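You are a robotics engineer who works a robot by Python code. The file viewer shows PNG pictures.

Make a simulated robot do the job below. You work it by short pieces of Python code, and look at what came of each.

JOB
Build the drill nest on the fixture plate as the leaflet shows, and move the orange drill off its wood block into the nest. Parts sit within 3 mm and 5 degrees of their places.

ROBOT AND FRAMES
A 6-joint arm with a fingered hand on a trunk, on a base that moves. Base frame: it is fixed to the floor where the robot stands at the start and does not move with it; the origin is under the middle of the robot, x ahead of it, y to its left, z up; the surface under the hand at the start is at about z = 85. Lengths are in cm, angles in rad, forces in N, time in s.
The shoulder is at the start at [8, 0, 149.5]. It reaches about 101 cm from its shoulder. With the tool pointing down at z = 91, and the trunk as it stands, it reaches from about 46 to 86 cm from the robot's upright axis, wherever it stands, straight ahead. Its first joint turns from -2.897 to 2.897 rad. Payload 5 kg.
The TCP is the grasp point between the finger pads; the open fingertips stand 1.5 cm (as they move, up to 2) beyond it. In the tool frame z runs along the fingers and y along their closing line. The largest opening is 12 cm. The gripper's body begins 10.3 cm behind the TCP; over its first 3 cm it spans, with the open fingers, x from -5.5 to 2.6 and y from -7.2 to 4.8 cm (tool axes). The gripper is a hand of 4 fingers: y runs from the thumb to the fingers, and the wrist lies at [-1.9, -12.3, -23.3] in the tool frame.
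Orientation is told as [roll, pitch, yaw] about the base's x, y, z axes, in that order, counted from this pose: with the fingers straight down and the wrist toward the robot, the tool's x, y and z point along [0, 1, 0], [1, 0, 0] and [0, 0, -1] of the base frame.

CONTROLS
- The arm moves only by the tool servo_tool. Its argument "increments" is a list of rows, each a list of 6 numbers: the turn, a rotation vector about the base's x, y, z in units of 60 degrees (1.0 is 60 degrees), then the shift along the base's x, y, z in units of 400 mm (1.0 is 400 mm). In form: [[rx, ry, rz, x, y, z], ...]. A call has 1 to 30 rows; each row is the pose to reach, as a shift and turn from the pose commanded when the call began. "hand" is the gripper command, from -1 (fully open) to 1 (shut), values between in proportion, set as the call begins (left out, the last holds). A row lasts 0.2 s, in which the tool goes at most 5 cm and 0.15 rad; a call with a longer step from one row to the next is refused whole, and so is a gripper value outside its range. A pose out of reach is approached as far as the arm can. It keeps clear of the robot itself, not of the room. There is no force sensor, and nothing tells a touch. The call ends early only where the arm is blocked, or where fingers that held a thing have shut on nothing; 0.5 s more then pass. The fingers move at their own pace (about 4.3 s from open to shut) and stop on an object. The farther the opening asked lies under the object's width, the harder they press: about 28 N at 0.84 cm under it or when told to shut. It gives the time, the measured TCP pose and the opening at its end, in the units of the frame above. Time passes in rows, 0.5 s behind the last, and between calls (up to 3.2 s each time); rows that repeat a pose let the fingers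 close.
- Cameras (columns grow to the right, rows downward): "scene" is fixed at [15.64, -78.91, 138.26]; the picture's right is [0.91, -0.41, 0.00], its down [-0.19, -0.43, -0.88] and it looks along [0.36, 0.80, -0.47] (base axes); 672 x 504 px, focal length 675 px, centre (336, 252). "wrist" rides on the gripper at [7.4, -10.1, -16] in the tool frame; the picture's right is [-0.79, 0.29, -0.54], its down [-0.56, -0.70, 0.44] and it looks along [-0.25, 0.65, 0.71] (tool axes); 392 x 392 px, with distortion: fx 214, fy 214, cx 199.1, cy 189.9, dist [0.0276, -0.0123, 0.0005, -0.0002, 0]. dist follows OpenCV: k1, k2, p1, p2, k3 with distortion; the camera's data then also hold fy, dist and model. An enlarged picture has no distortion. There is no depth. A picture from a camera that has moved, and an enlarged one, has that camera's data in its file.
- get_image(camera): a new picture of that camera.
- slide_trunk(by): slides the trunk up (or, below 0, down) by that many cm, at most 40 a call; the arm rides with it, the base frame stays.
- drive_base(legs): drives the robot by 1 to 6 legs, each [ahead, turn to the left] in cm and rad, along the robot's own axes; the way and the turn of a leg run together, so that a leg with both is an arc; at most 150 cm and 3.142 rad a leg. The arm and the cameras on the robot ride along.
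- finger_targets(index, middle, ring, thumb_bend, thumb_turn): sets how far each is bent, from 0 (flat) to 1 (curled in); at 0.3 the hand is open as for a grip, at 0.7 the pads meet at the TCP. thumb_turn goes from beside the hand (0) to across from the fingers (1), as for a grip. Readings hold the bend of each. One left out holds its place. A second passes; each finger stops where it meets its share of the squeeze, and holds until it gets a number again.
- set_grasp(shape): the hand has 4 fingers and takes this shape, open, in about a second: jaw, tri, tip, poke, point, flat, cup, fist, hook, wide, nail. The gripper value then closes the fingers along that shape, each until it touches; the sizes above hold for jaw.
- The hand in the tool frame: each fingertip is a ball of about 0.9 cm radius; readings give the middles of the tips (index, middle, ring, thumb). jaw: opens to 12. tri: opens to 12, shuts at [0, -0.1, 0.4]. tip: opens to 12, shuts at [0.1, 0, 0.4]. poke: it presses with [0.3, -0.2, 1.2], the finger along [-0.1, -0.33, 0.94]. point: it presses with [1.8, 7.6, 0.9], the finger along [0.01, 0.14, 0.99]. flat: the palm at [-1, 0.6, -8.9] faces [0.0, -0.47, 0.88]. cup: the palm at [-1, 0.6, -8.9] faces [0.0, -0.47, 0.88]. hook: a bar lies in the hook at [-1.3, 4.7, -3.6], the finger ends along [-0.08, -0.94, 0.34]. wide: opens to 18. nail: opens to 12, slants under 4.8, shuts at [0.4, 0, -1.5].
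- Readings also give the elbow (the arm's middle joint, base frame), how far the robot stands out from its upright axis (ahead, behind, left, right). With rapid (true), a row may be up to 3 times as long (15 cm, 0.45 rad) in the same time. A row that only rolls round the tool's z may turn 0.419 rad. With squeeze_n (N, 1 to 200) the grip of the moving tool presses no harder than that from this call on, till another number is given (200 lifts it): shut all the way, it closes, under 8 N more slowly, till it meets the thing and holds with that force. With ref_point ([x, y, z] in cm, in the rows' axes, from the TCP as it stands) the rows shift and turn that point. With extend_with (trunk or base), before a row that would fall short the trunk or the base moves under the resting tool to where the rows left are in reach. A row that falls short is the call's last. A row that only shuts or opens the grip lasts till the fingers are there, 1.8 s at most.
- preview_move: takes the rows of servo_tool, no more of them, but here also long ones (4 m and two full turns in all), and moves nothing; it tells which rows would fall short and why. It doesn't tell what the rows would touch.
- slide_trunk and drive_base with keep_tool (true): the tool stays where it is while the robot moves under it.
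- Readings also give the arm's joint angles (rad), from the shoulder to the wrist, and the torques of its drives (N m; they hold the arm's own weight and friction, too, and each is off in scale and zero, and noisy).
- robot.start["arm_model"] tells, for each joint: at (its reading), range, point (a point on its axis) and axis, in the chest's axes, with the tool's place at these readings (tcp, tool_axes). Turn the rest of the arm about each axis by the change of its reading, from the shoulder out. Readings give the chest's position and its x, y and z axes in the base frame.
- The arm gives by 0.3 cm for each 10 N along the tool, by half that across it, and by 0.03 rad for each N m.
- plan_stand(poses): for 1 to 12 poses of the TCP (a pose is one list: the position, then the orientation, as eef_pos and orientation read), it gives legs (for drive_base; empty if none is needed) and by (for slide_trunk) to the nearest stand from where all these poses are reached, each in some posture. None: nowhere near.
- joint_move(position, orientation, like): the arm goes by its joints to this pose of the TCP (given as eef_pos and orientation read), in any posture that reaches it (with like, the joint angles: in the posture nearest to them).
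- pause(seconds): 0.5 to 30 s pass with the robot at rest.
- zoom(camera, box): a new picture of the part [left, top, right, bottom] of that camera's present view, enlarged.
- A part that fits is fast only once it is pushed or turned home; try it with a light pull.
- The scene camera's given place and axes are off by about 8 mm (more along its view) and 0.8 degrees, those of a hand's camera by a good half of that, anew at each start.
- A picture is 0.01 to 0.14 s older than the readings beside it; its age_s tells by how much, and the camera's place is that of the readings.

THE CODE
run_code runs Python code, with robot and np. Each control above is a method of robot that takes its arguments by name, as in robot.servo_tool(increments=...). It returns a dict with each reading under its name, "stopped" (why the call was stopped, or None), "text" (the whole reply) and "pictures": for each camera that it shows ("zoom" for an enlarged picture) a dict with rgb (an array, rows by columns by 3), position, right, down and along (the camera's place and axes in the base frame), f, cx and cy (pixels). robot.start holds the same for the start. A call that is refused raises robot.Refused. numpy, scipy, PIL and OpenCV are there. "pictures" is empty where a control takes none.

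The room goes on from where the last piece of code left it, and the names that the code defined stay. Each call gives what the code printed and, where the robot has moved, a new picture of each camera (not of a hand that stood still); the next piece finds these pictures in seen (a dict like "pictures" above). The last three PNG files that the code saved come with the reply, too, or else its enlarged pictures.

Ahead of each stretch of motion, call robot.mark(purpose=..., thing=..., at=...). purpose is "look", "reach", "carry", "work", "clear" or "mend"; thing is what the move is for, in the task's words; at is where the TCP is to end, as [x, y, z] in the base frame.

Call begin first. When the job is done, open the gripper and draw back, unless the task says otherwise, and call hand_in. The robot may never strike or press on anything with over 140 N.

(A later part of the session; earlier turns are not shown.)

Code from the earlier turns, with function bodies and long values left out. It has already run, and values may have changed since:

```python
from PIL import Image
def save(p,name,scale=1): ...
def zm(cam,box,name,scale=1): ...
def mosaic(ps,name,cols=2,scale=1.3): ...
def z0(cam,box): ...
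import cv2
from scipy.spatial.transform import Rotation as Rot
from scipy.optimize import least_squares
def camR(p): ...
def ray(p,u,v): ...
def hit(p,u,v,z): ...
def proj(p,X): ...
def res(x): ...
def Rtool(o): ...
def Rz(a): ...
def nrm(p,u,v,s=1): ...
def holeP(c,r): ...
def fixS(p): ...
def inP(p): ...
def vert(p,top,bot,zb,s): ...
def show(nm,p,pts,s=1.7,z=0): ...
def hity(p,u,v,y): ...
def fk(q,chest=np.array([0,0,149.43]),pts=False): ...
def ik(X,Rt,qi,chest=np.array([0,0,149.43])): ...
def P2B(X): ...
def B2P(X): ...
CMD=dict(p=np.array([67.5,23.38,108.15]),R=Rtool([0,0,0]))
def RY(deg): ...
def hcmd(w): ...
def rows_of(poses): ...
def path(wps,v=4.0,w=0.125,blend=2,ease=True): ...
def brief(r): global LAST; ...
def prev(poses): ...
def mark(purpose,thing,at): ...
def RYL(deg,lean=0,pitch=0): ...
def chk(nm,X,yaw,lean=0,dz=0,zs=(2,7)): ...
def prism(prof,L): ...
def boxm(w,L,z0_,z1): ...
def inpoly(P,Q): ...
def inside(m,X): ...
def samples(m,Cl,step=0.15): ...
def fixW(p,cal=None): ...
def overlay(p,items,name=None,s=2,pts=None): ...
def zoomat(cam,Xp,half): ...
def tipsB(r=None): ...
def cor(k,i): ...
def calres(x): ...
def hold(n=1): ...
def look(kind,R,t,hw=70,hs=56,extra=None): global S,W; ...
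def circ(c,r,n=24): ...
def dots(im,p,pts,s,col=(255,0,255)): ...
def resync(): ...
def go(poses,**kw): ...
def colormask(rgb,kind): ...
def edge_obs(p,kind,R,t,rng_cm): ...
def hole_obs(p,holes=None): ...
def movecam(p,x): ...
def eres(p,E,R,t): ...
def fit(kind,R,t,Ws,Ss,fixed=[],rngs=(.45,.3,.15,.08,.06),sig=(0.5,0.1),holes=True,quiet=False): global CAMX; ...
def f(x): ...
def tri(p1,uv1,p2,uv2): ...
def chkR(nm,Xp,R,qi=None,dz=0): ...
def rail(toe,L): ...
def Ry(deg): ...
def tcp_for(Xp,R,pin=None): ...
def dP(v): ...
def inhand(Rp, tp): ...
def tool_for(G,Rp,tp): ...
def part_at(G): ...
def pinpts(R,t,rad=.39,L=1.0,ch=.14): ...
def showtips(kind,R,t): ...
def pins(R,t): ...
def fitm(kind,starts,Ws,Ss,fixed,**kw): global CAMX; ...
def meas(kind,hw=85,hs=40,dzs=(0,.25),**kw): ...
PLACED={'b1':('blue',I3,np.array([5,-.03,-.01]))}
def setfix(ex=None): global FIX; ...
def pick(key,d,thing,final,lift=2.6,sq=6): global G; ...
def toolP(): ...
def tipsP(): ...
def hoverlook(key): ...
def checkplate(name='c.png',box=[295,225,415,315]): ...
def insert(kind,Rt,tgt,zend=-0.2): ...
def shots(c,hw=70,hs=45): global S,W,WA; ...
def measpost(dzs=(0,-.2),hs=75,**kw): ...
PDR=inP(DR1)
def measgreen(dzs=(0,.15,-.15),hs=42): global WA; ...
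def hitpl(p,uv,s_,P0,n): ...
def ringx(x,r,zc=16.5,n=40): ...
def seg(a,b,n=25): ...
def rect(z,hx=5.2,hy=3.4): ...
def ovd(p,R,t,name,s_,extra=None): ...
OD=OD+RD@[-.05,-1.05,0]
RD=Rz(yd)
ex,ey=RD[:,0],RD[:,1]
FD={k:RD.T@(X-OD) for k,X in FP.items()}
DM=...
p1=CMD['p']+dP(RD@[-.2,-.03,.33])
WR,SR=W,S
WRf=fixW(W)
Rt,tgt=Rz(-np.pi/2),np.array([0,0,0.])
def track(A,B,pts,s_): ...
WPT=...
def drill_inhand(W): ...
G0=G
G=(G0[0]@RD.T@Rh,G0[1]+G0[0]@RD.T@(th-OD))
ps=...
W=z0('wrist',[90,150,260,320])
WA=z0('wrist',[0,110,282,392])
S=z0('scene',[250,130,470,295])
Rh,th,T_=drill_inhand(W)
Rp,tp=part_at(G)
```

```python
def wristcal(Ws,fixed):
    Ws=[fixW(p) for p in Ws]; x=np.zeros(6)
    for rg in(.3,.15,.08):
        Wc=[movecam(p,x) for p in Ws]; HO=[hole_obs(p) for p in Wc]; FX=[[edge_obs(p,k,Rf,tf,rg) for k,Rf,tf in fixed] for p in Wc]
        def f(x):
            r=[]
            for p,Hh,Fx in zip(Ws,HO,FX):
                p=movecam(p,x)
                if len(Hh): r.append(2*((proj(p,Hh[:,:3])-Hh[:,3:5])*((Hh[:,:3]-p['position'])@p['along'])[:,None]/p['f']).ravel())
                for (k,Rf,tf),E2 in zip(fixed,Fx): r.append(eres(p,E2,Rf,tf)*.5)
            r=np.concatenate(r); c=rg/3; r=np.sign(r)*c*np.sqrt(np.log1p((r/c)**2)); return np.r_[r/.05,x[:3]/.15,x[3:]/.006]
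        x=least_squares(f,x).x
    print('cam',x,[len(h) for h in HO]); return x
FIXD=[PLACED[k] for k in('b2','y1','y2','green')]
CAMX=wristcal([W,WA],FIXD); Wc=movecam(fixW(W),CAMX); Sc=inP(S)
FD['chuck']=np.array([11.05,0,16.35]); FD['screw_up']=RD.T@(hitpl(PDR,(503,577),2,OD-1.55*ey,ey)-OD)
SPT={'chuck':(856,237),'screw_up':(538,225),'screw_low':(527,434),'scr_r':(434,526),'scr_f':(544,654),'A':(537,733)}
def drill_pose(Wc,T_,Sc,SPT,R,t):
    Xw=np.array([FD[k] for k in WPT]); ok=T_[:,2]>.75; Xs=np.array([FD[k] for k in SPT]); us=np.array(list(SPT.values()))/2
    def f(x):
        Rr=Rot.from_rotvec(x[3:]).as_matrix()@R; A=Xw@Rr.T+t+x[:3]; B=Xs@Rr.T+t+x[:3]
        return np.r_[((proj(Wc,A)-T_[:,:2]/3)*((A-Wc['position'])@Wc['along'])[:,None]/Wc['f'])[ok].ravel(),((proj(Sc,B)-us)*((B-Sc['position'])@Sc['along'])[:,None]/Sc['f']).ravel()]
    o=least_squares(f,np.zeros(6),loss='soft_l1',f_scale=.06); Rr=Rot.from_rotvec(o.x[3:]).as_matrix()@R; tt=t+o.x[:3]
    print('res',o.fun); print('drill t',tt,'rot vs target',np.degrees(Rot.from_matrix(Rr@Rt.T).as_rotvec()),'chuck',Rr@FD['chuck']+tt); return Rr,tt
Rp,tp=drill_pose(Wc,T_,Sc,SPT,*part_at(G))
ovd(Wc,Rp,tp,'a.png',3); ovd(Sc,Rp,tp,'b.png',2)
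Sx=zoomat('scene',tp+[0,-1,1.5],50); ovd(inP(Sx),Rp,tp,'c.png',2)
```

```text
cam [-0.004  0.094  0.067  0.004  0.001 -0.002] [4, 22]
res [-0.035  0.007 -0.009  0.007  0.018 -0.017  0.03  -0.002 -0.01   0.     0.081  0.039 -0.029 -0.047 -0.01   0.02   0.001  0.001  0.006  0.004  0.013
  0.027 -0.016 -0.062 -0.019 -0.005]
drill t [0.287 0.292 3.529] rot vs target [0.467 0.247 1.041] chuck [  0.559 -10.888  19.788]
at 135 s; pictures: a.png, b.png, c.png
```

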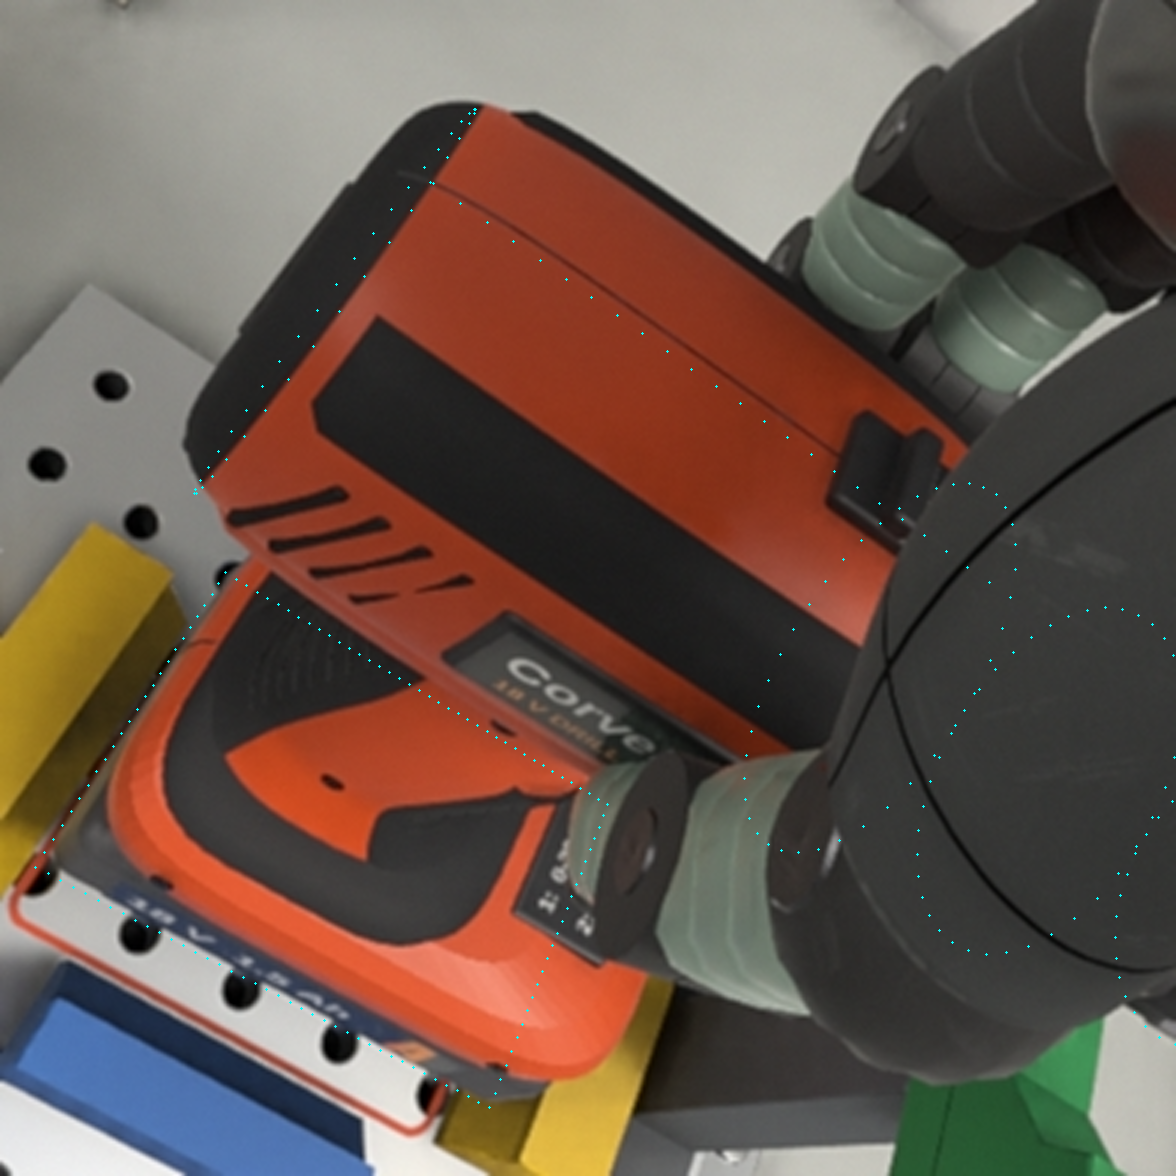

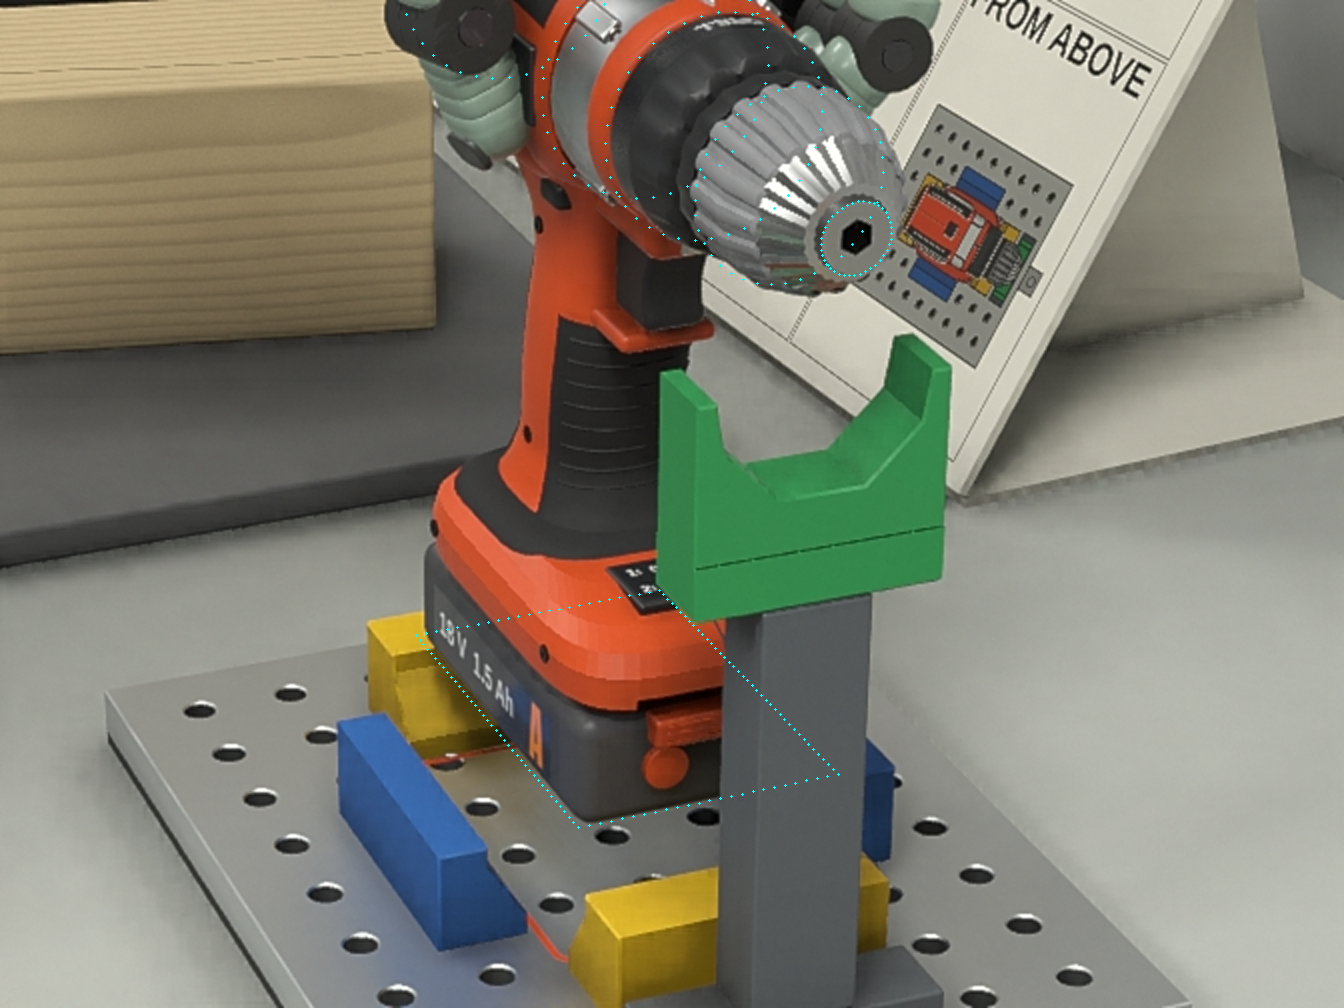

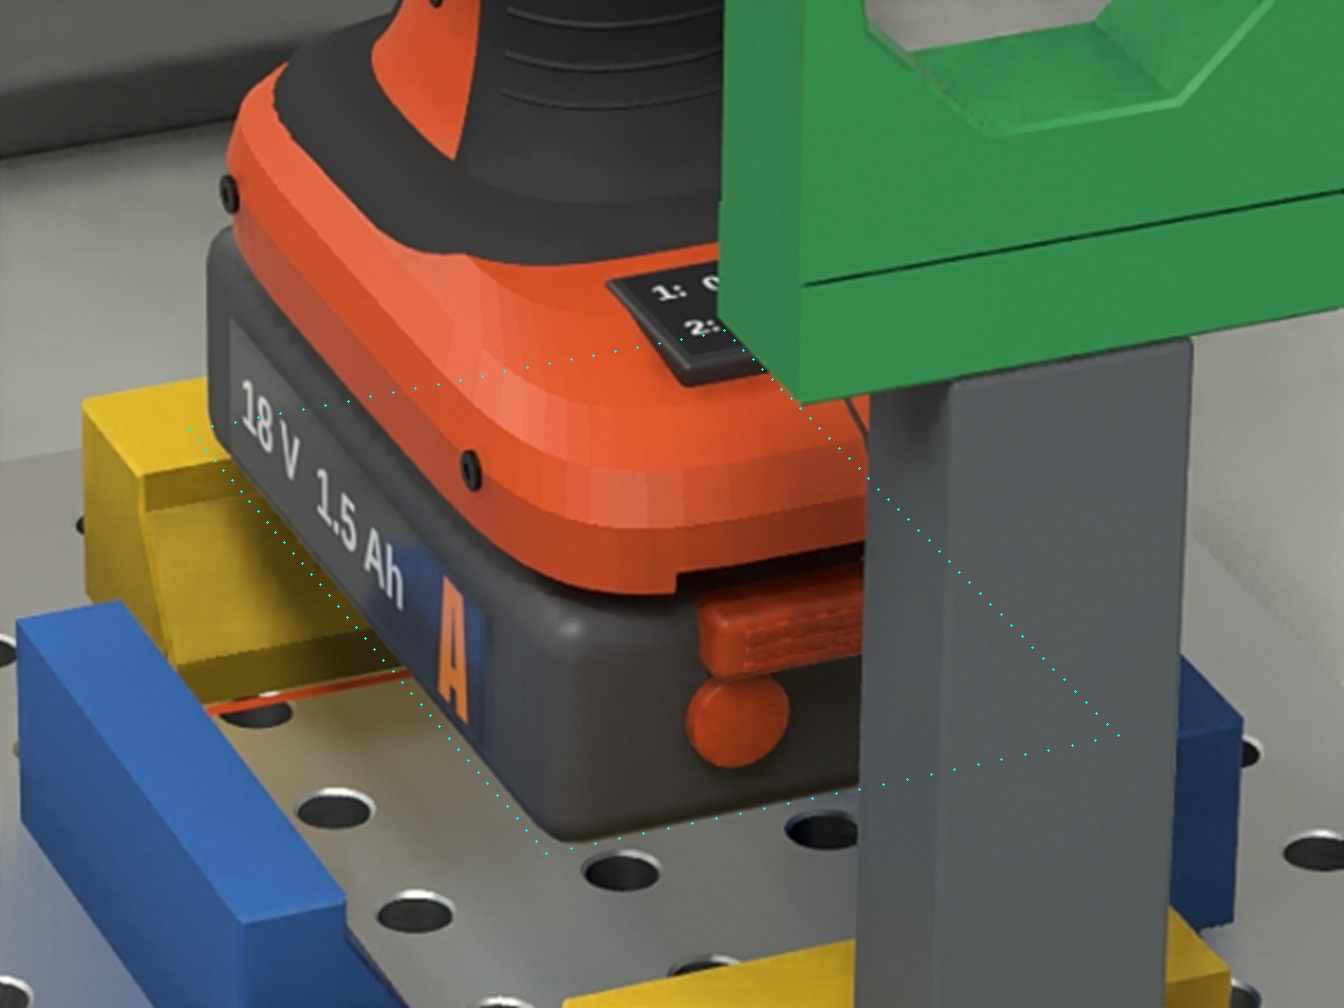

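```python
G=inhand(Rp,tp); SR2=S; SPT0=dict(SPT); P_ref=(Rp.copy(),tp.copy())
go(path([(*tool_for(G,Rt,np.array([0,0,2.8])),.45),(*tool_for(G,Rt,np.array([0,0,.95])),.5)],blend=1.5))
def measdrill():
    global W,WA,S,CAMX
    W=z0('wrist',[90,150,260,320]); WA=z0('wrist',[0,110,282,392]); S=z0('scene',[250,130,470,295]); Sc=inP(S)
    _,_,T_=drill_inhand(W); CAMX=wristcal([W,WA],FIXD); Wc=movecam(fixW(W),CAMX); R,t=part_at(G)
    A2=cv2.resize(np.asarray(SR2['rgb']).astype(np.uint8),None,fx=2,fy=2,interpolation=cv2.INTER_CUBIC); B2=cv2.resize(np.asarray(S['rgb']).astype(np.uint8),None,fx=2,fy=2,interpolation=cv2.INTER_CUBIC); sp={}
    for k,(u,v) in SPT0.items():
        pu,pv=(proj(Sc,R@FD[k]+t)[0]*2).astype(int); h=18 if k in('chuck','A') else 10
        m=cv2.matchTemplate(B2[pv-h-22:pv+h+23,pu-h-22:pu+h+23],A2[v-h:v+h+1,u-h:u+h+1],cv2.TM_CCOEFF_NORMED); _,mx,_,loc=cv2.minMaxLoc(m)
        if mx>.8: sp[k]=(pu-22+loc[0],pv-22+loc[1])
    print(sp); R,t=drill_pose(Wc,T_,Sc,sp,R,t); ovd(Wc,R,t,'a.png',3); ovd(Sc,R,t,'b.png',2); return R,t
Rp,tp=measdrill()
```

```text
t 137.1 stopped None pos [53.38, 1.46, 103.22] cmd [ 53.408   1.698 103.125] ori [-0.015, -0.004, -0.036] rot err [0.005 0.003 0.004] gap 4.58
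  tips [[0.66, 3.64, 0.35], [-1.49, 3.68, 0.51], [-3.63, 3.36, 0.03], [-0.1, -2.91, 0.4]] bend [0.52, 0.52, 0.54, 0.57, 1.0]
  q [-0.01, -0.005, 0.0, 2.234, -0.04, -1.58, 0.028] tau [-0.46, 14.1, 0.79, 14.36, 0.36, 2.41, -0.15] chest [0.16, 0.08, 149.46] fk [ 53.344   1.468 103.186]
in-hand shift [ 0.023 -0.01   0.005] turn [ 0.378  1.088 -0.573] rms 0.13760765104851877 [0.971 0.983 0.991 0.937 0.895 0.414 0.895 0.958]
cam [ 0.082  0.021  0.049  0.002  0.003 -0.002] [2, 19]
{'chuck': (np.int64(831), np.int64(362)), 'screw_up': (np.int64(528), np.int64(336)), 'screw_low': (np.int64(519), np.int64(541)), 'scr_f': (np.int64(531), np.int64(761)), 'A': (np.int64(526), np.int64(837))}
res [-0.034  0.005 -0.008  0.006  0.018 -0.013  0.035  0.002 -0.021  0.004  0.065  0.025 -0.024 -0.039 -0.013  0.003  0.013  0.021  0.01  -0.002 -0.004
 -0.052 -0.023  0.019]
drill t [-0.007  0.074  0.815] rot vs target [-0.004  0.202  0.035] chuck [  0.058 -10.975  17.166]
at 137 s; pictures: scene, wrist, a.png, b.png
```

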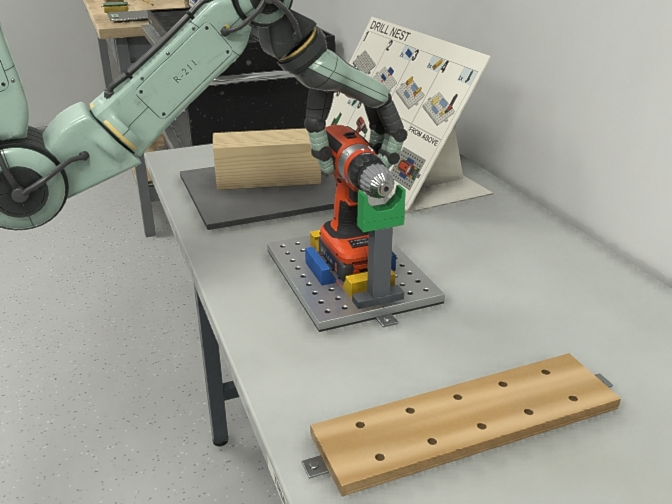

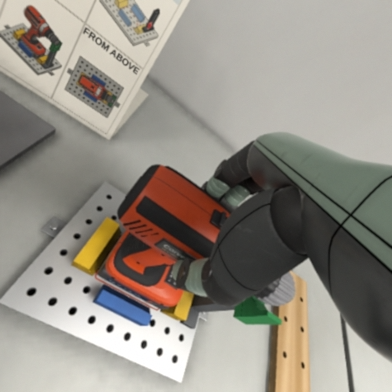

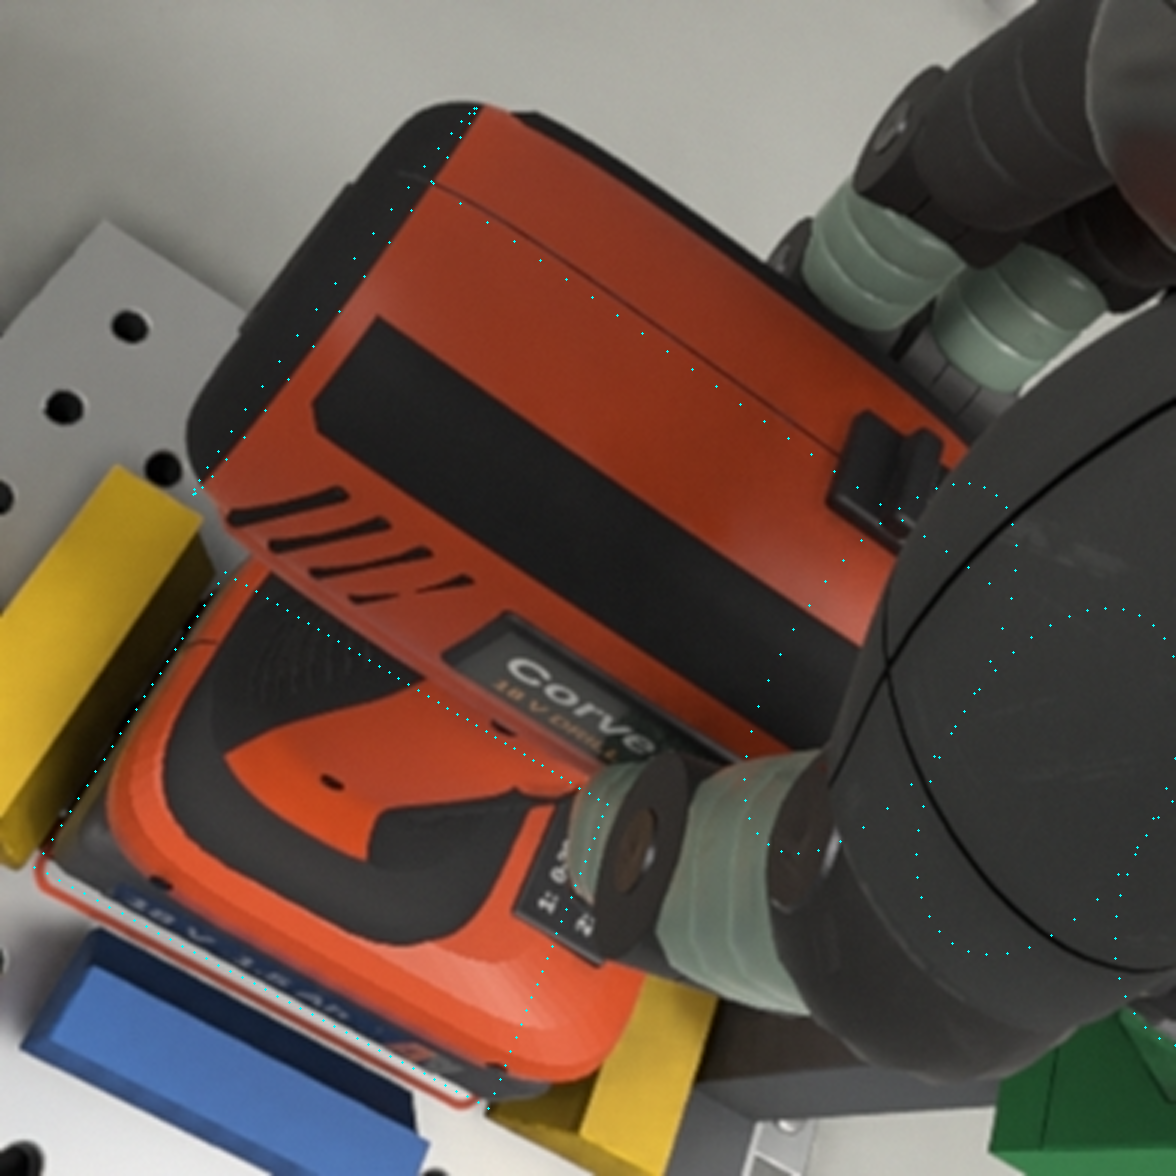

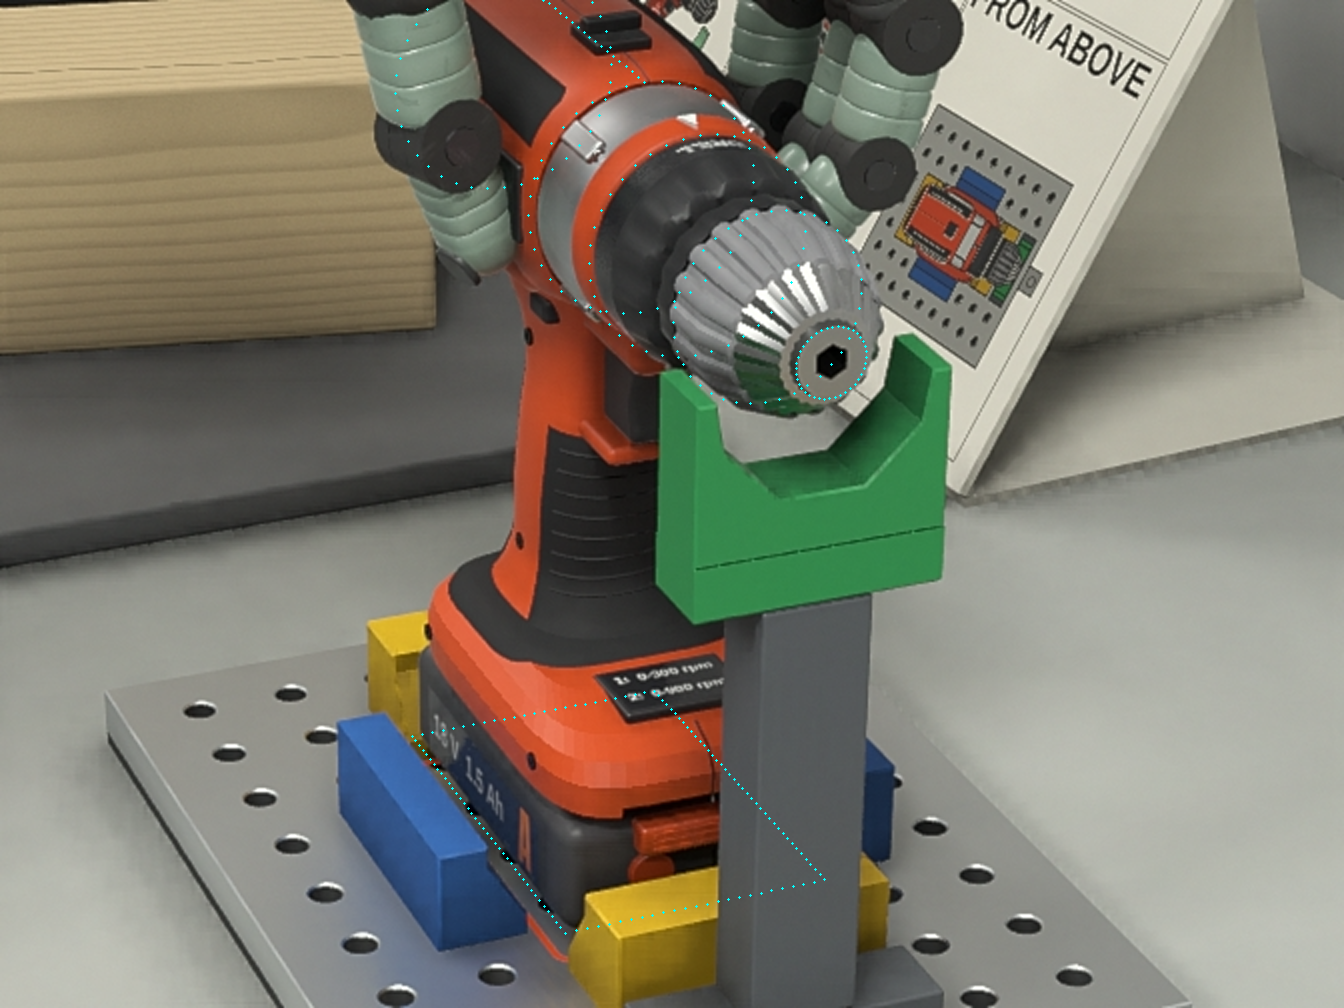

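```python
G=inhand(Rp,tp)
go(path([(CMD['p']+dP([-.02,-.05,-1.02]),CMD['R'],.25)],blend=1))
Rp,tp=measdrill()
```

```text
t 138.4 stopped None pos [53.29, 1.43, 102.48] cmd [ 53.386   1.649 102.105] ori [-0.016, -0.006, -0.035] rot err [0.004 0.001 0.005] gap 4.59
  tips [[0.66, 3.64, 0.35], [-1.49, 3.68, 0.51], [-3.63, 3.36, 0.03], [-0.1, -2.91, 0.4]] bend [0.52, 0.52, 0.54, 0.57, 1.0]
  q [-0.01, -0.019, 0.0, 2.222, -0.04, -1.552, 0.028] tau [-1.56, 10.76, 0.53, 11.2, 0.54, 1.3, -0.18] chest [0.04, 0.03, 149.56] fk [ 53.269   1.463 102.497]
in-hand shift [0.04  0.013 0.025] turn [ 0.148  1.069 -0.261] rms 0.11666418177572623 [0.967 0.982 0.991 0.92  0.893 0.502 0.857 0.954]
cam [ 0.11   0.141  0.046  0.002  0.    -0.001] [2, 19]
{'chuck': (np.int64(830), np.int64(394)), 'screw_up': (np.int64(526), np.int64(366)), 'screw_low': (np.int64(517), np.int64(569)), 'scr_f': (np.int64(530), np.int64(790)), 'A': (np.int64(525), np.int64(867))}
res [-0.038  0.006 -0.014  0.008  0.01  -0.015  0.031  0.005 -0.013  0.006  0.073  0.031 -0.031 -0.025 -0.009  0.016  0.022  0.018  0.018  0.013 -0.001
 -0.053 -0.023 -0.019]
drill t [-0.085 -0.024  0.102] rot vs target [-0.088  0.25   0.237] chuck [  0.032 -11.048  16.469]
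at 138 s; pictures: scene, wrist, a.png, b.png
```

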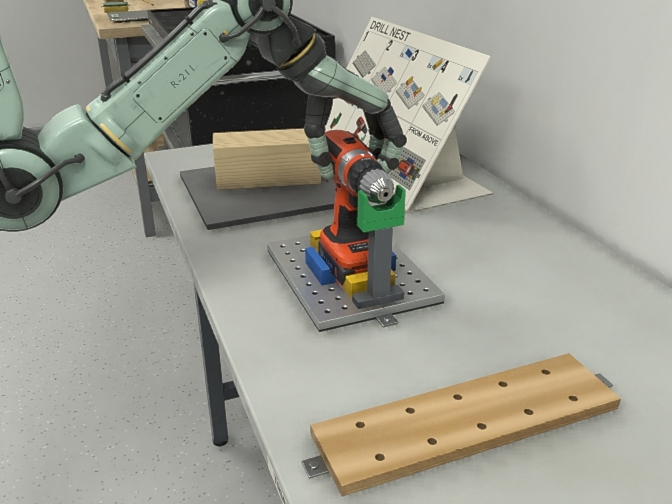

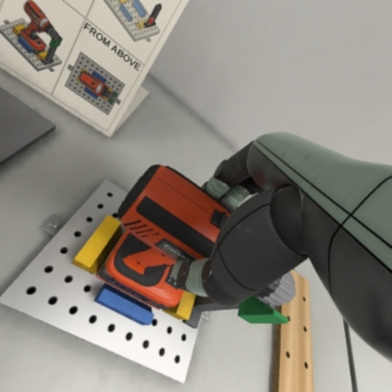

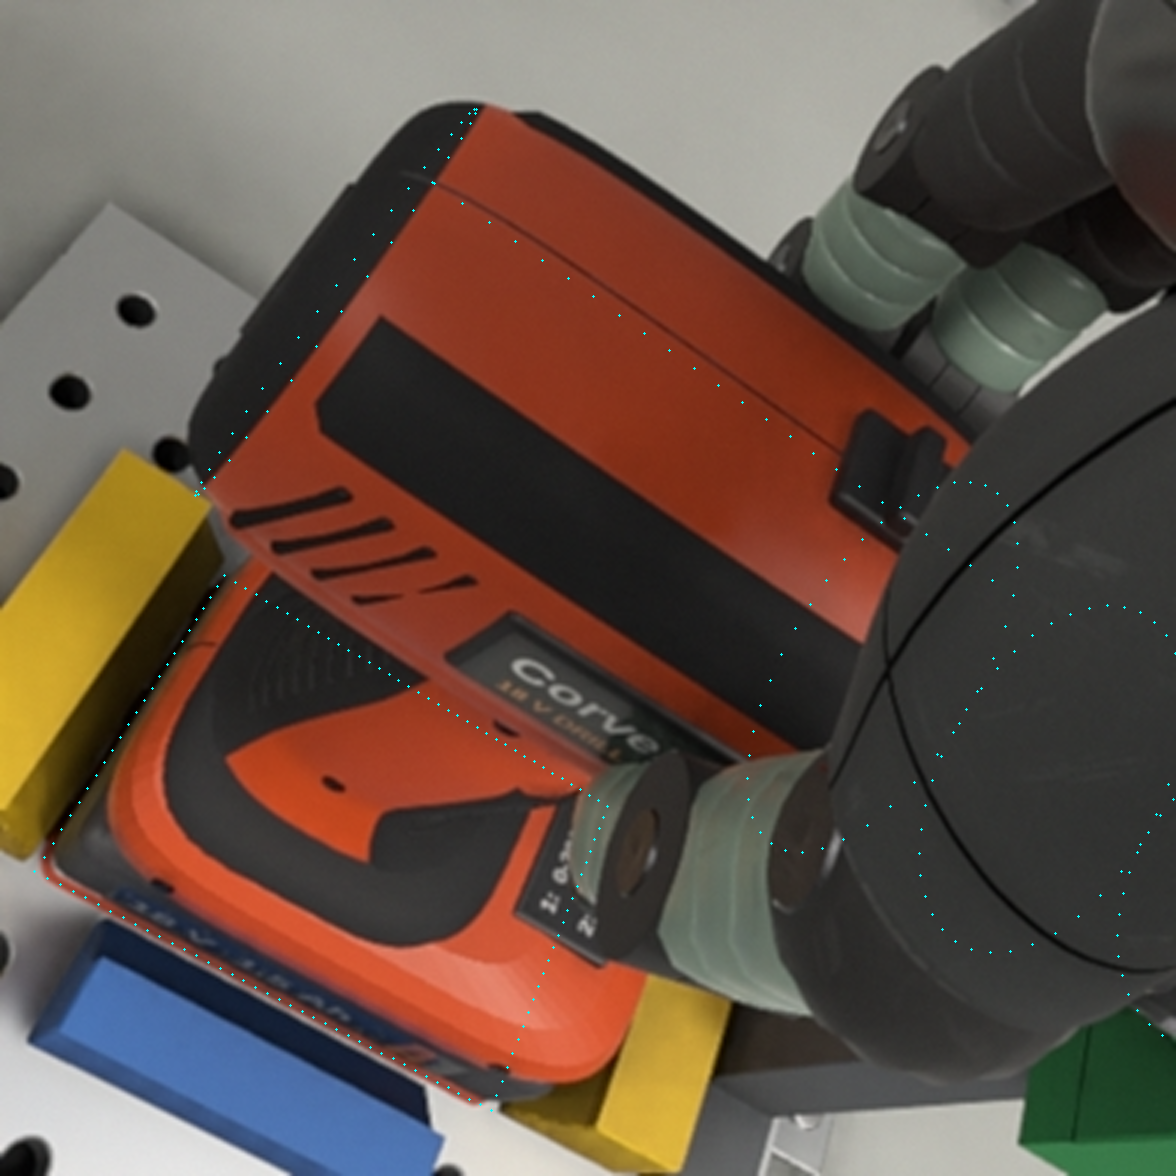

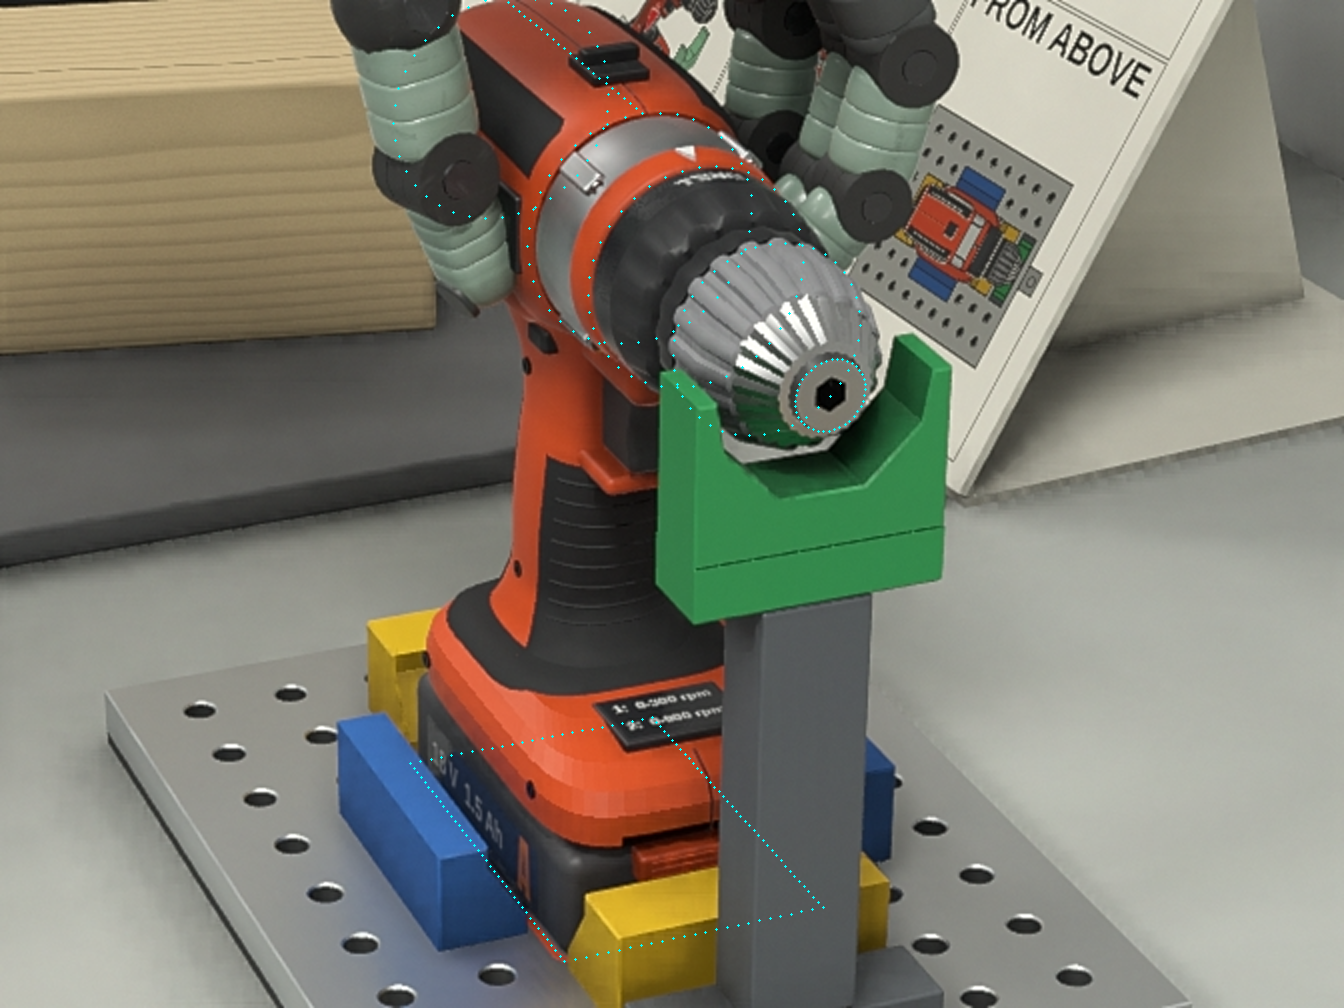

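```python
RDf,tDf=Rp.copy(),tp.copy()
pe=CMD['p']+[2,6,13]
mark('clear','orange drill',pe)
go(hold(1),hand=hcmd(9.5))
assert LAST['finger_gap']>7.5
ps=path([(CMD['p']+[0,0,8],CMD['R'],1.6),(pe,CMD['R'],2.5)],blend=2); prev(ps)
go(ps,hand=-1)
S=z0('scene',[250,130,470,295]); im=overlay(inP(S),list(PLACED.values()),None,2); Image.fromarray(dots(im,inP(S),DM@RDf.T+tDf,2,(0,255,255))).save('b.png')
W=zoomat('wrist',np.array([0,-1,7.]),110); save(W,'a.png',3)
checkplate(box=[295,222,425,320]);
```

```text
t 141.2 stopped None pos [53.36, 1.54, 102.08] cmd [ 53.386   1.649 102.105] ori [-0.017, -0.006, -0.037] rot err [0.003 0.001 0.003] gap 9.53
  tips [[0.78, 5.64, 0.51], [-1.51, 5.66, 0.51], [-3.56, 5.65, -0.09], [-0.03, -5.76, 0.37]] bend [0.38, 0.38, 0.38, 0.38, 0.98]
  q [-0.014, -0.021, 0.0, 2.211, -0.044, -1.539, 0.03] tau [-0.18, 9.71, 0.67, 11.24, 0.47, 1.37, -0.27] chest [0.04, 0.04, 149.54] fk [ 53.406   1.548 102.082]
11 every row is in reach
fingertips at the last pose, as now bent (base frame): [[61.2, 8.0, 114.7], [61.0, 5.7, 114.7], [61.0, 3.6, 115.2], [49.7, 7.7, 114.7]]
t 143.9 stopped None pos [55.6, 7.35, 115.2] cmd [ 55.386   7.649 115.105] ori [-0.021, -0.005, -0.037] rot err [-0.001  0.003  0.003] gap 12.01
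  tips [[0.8, 6.88, 0.41], [-1.5, 6.98, 0.51], [-3.56, 7.04, 0.06], [0.03, -6.94, 0.14]] bend [0.3, 0.3, 0.3, 0.3, 0.97]
  q [-0.178, 0.272, 0.0, 2.323, -0.155, -1.955, 0.103] tau [-0.88, 14.49, 0.59, 8.0, 0.36, 1.37, -0.18] chest [0.03, 0.03, 149.54] fk [ 55.486   7.364 115.104]
at 144 s; pictures: scene, wrist, b.png, a.png, c.png
```

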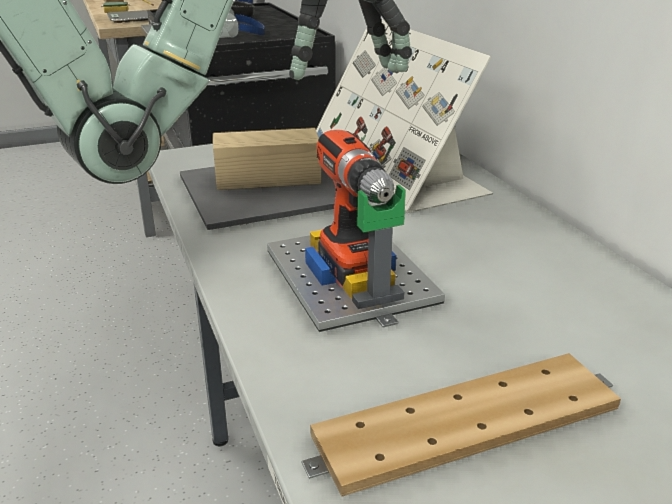

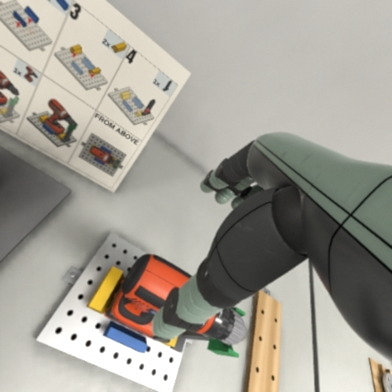

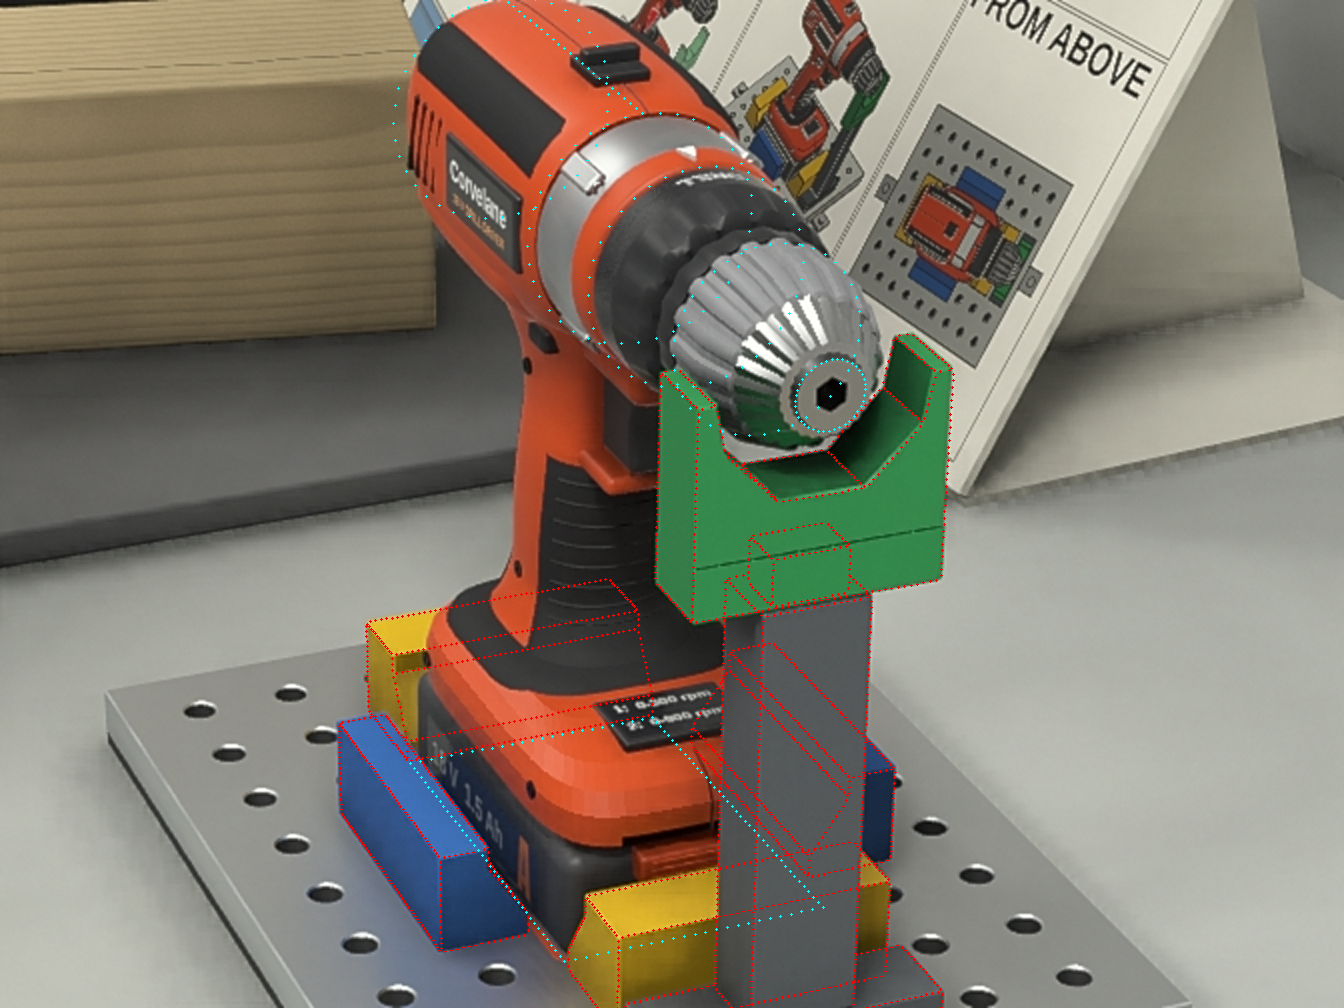

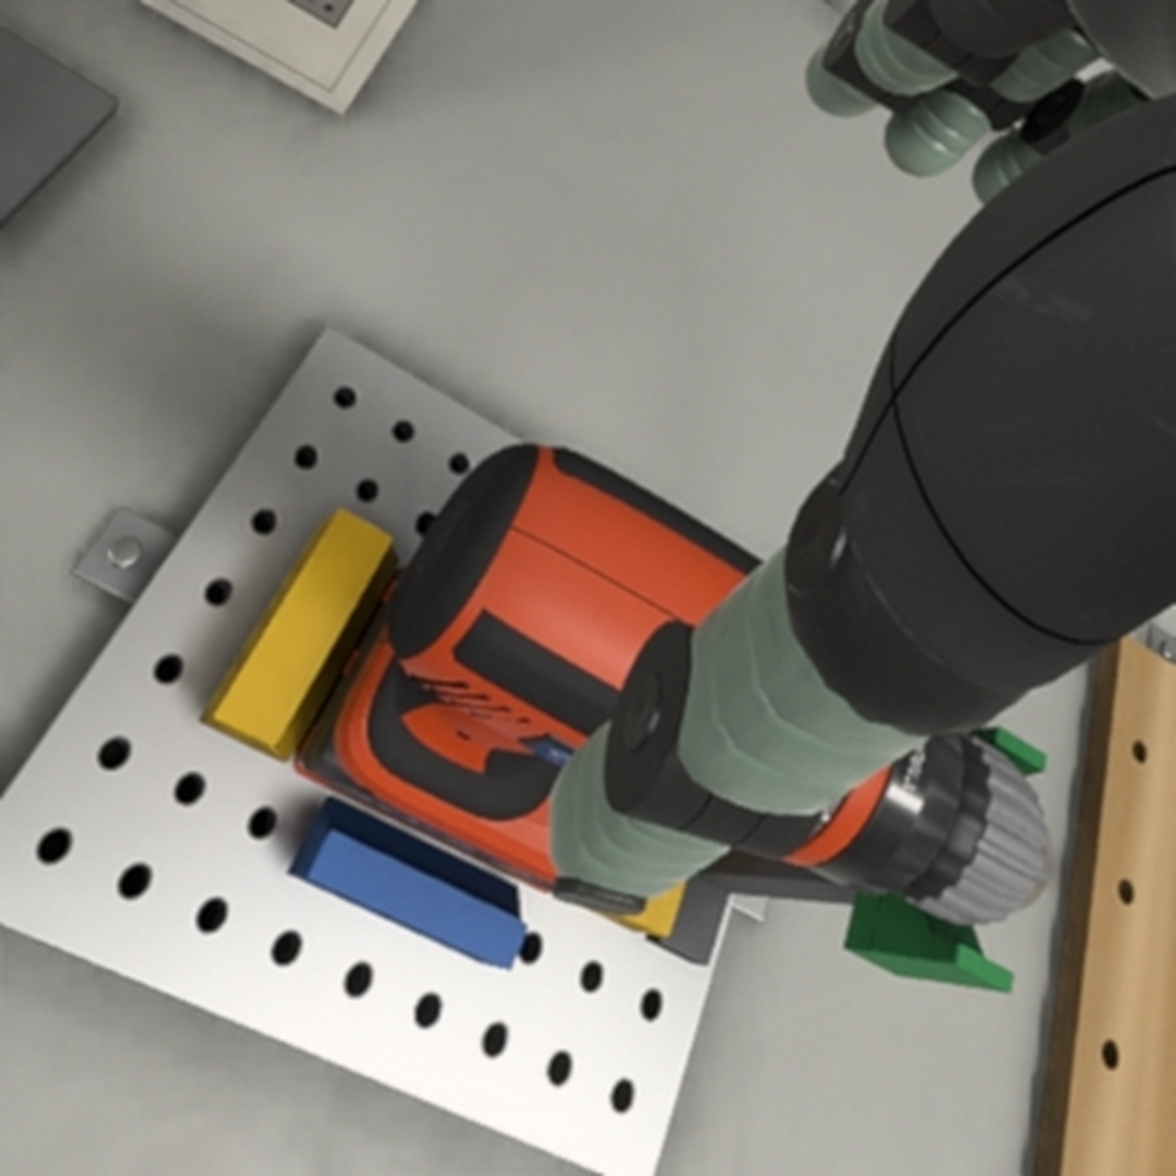

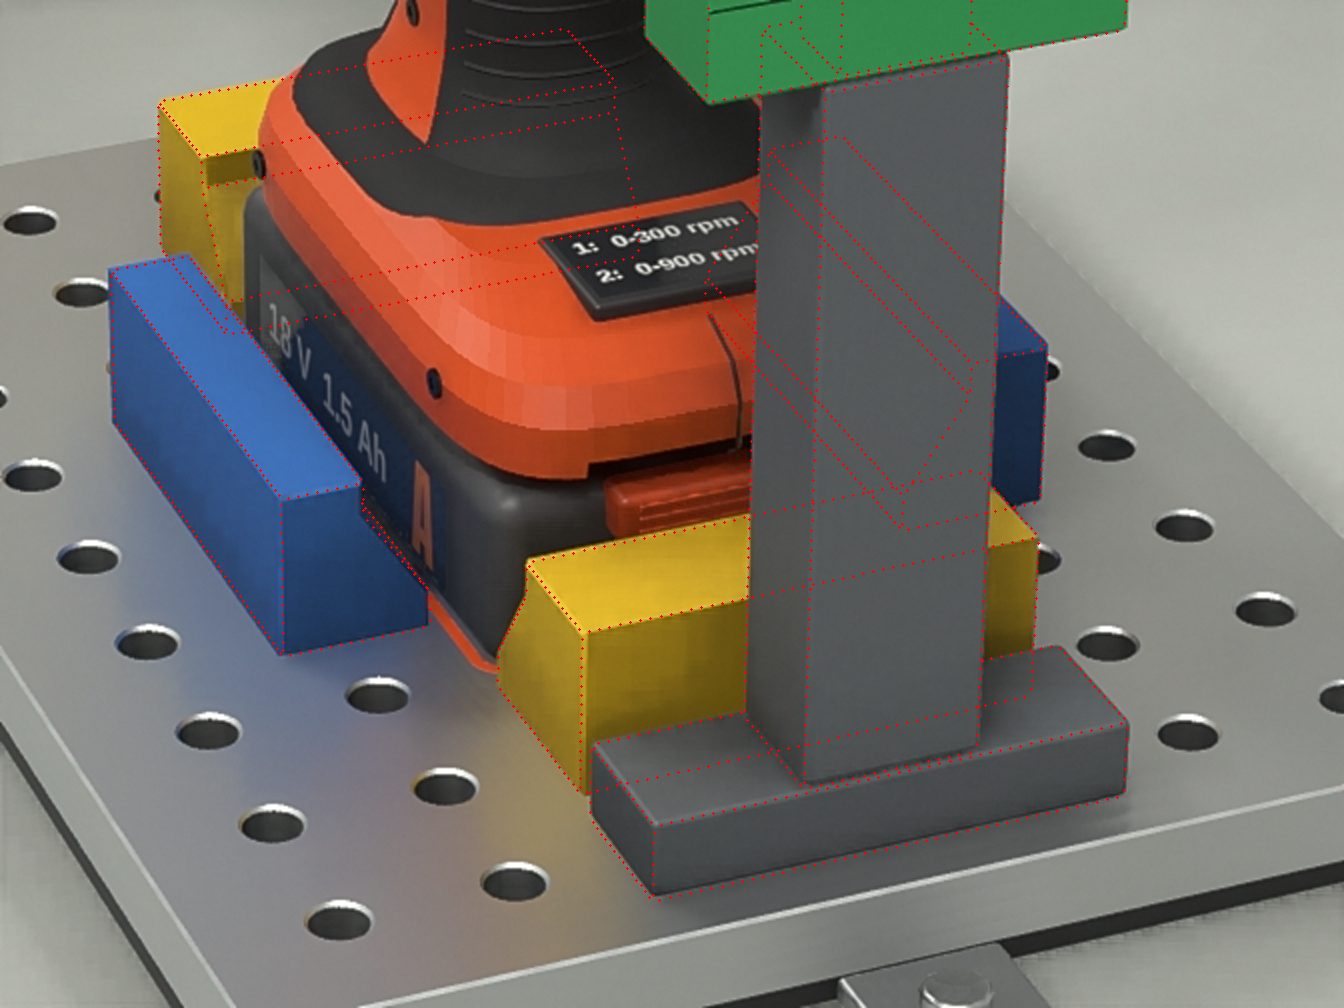

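Request:
hand_in()

```text
Handed in.
```

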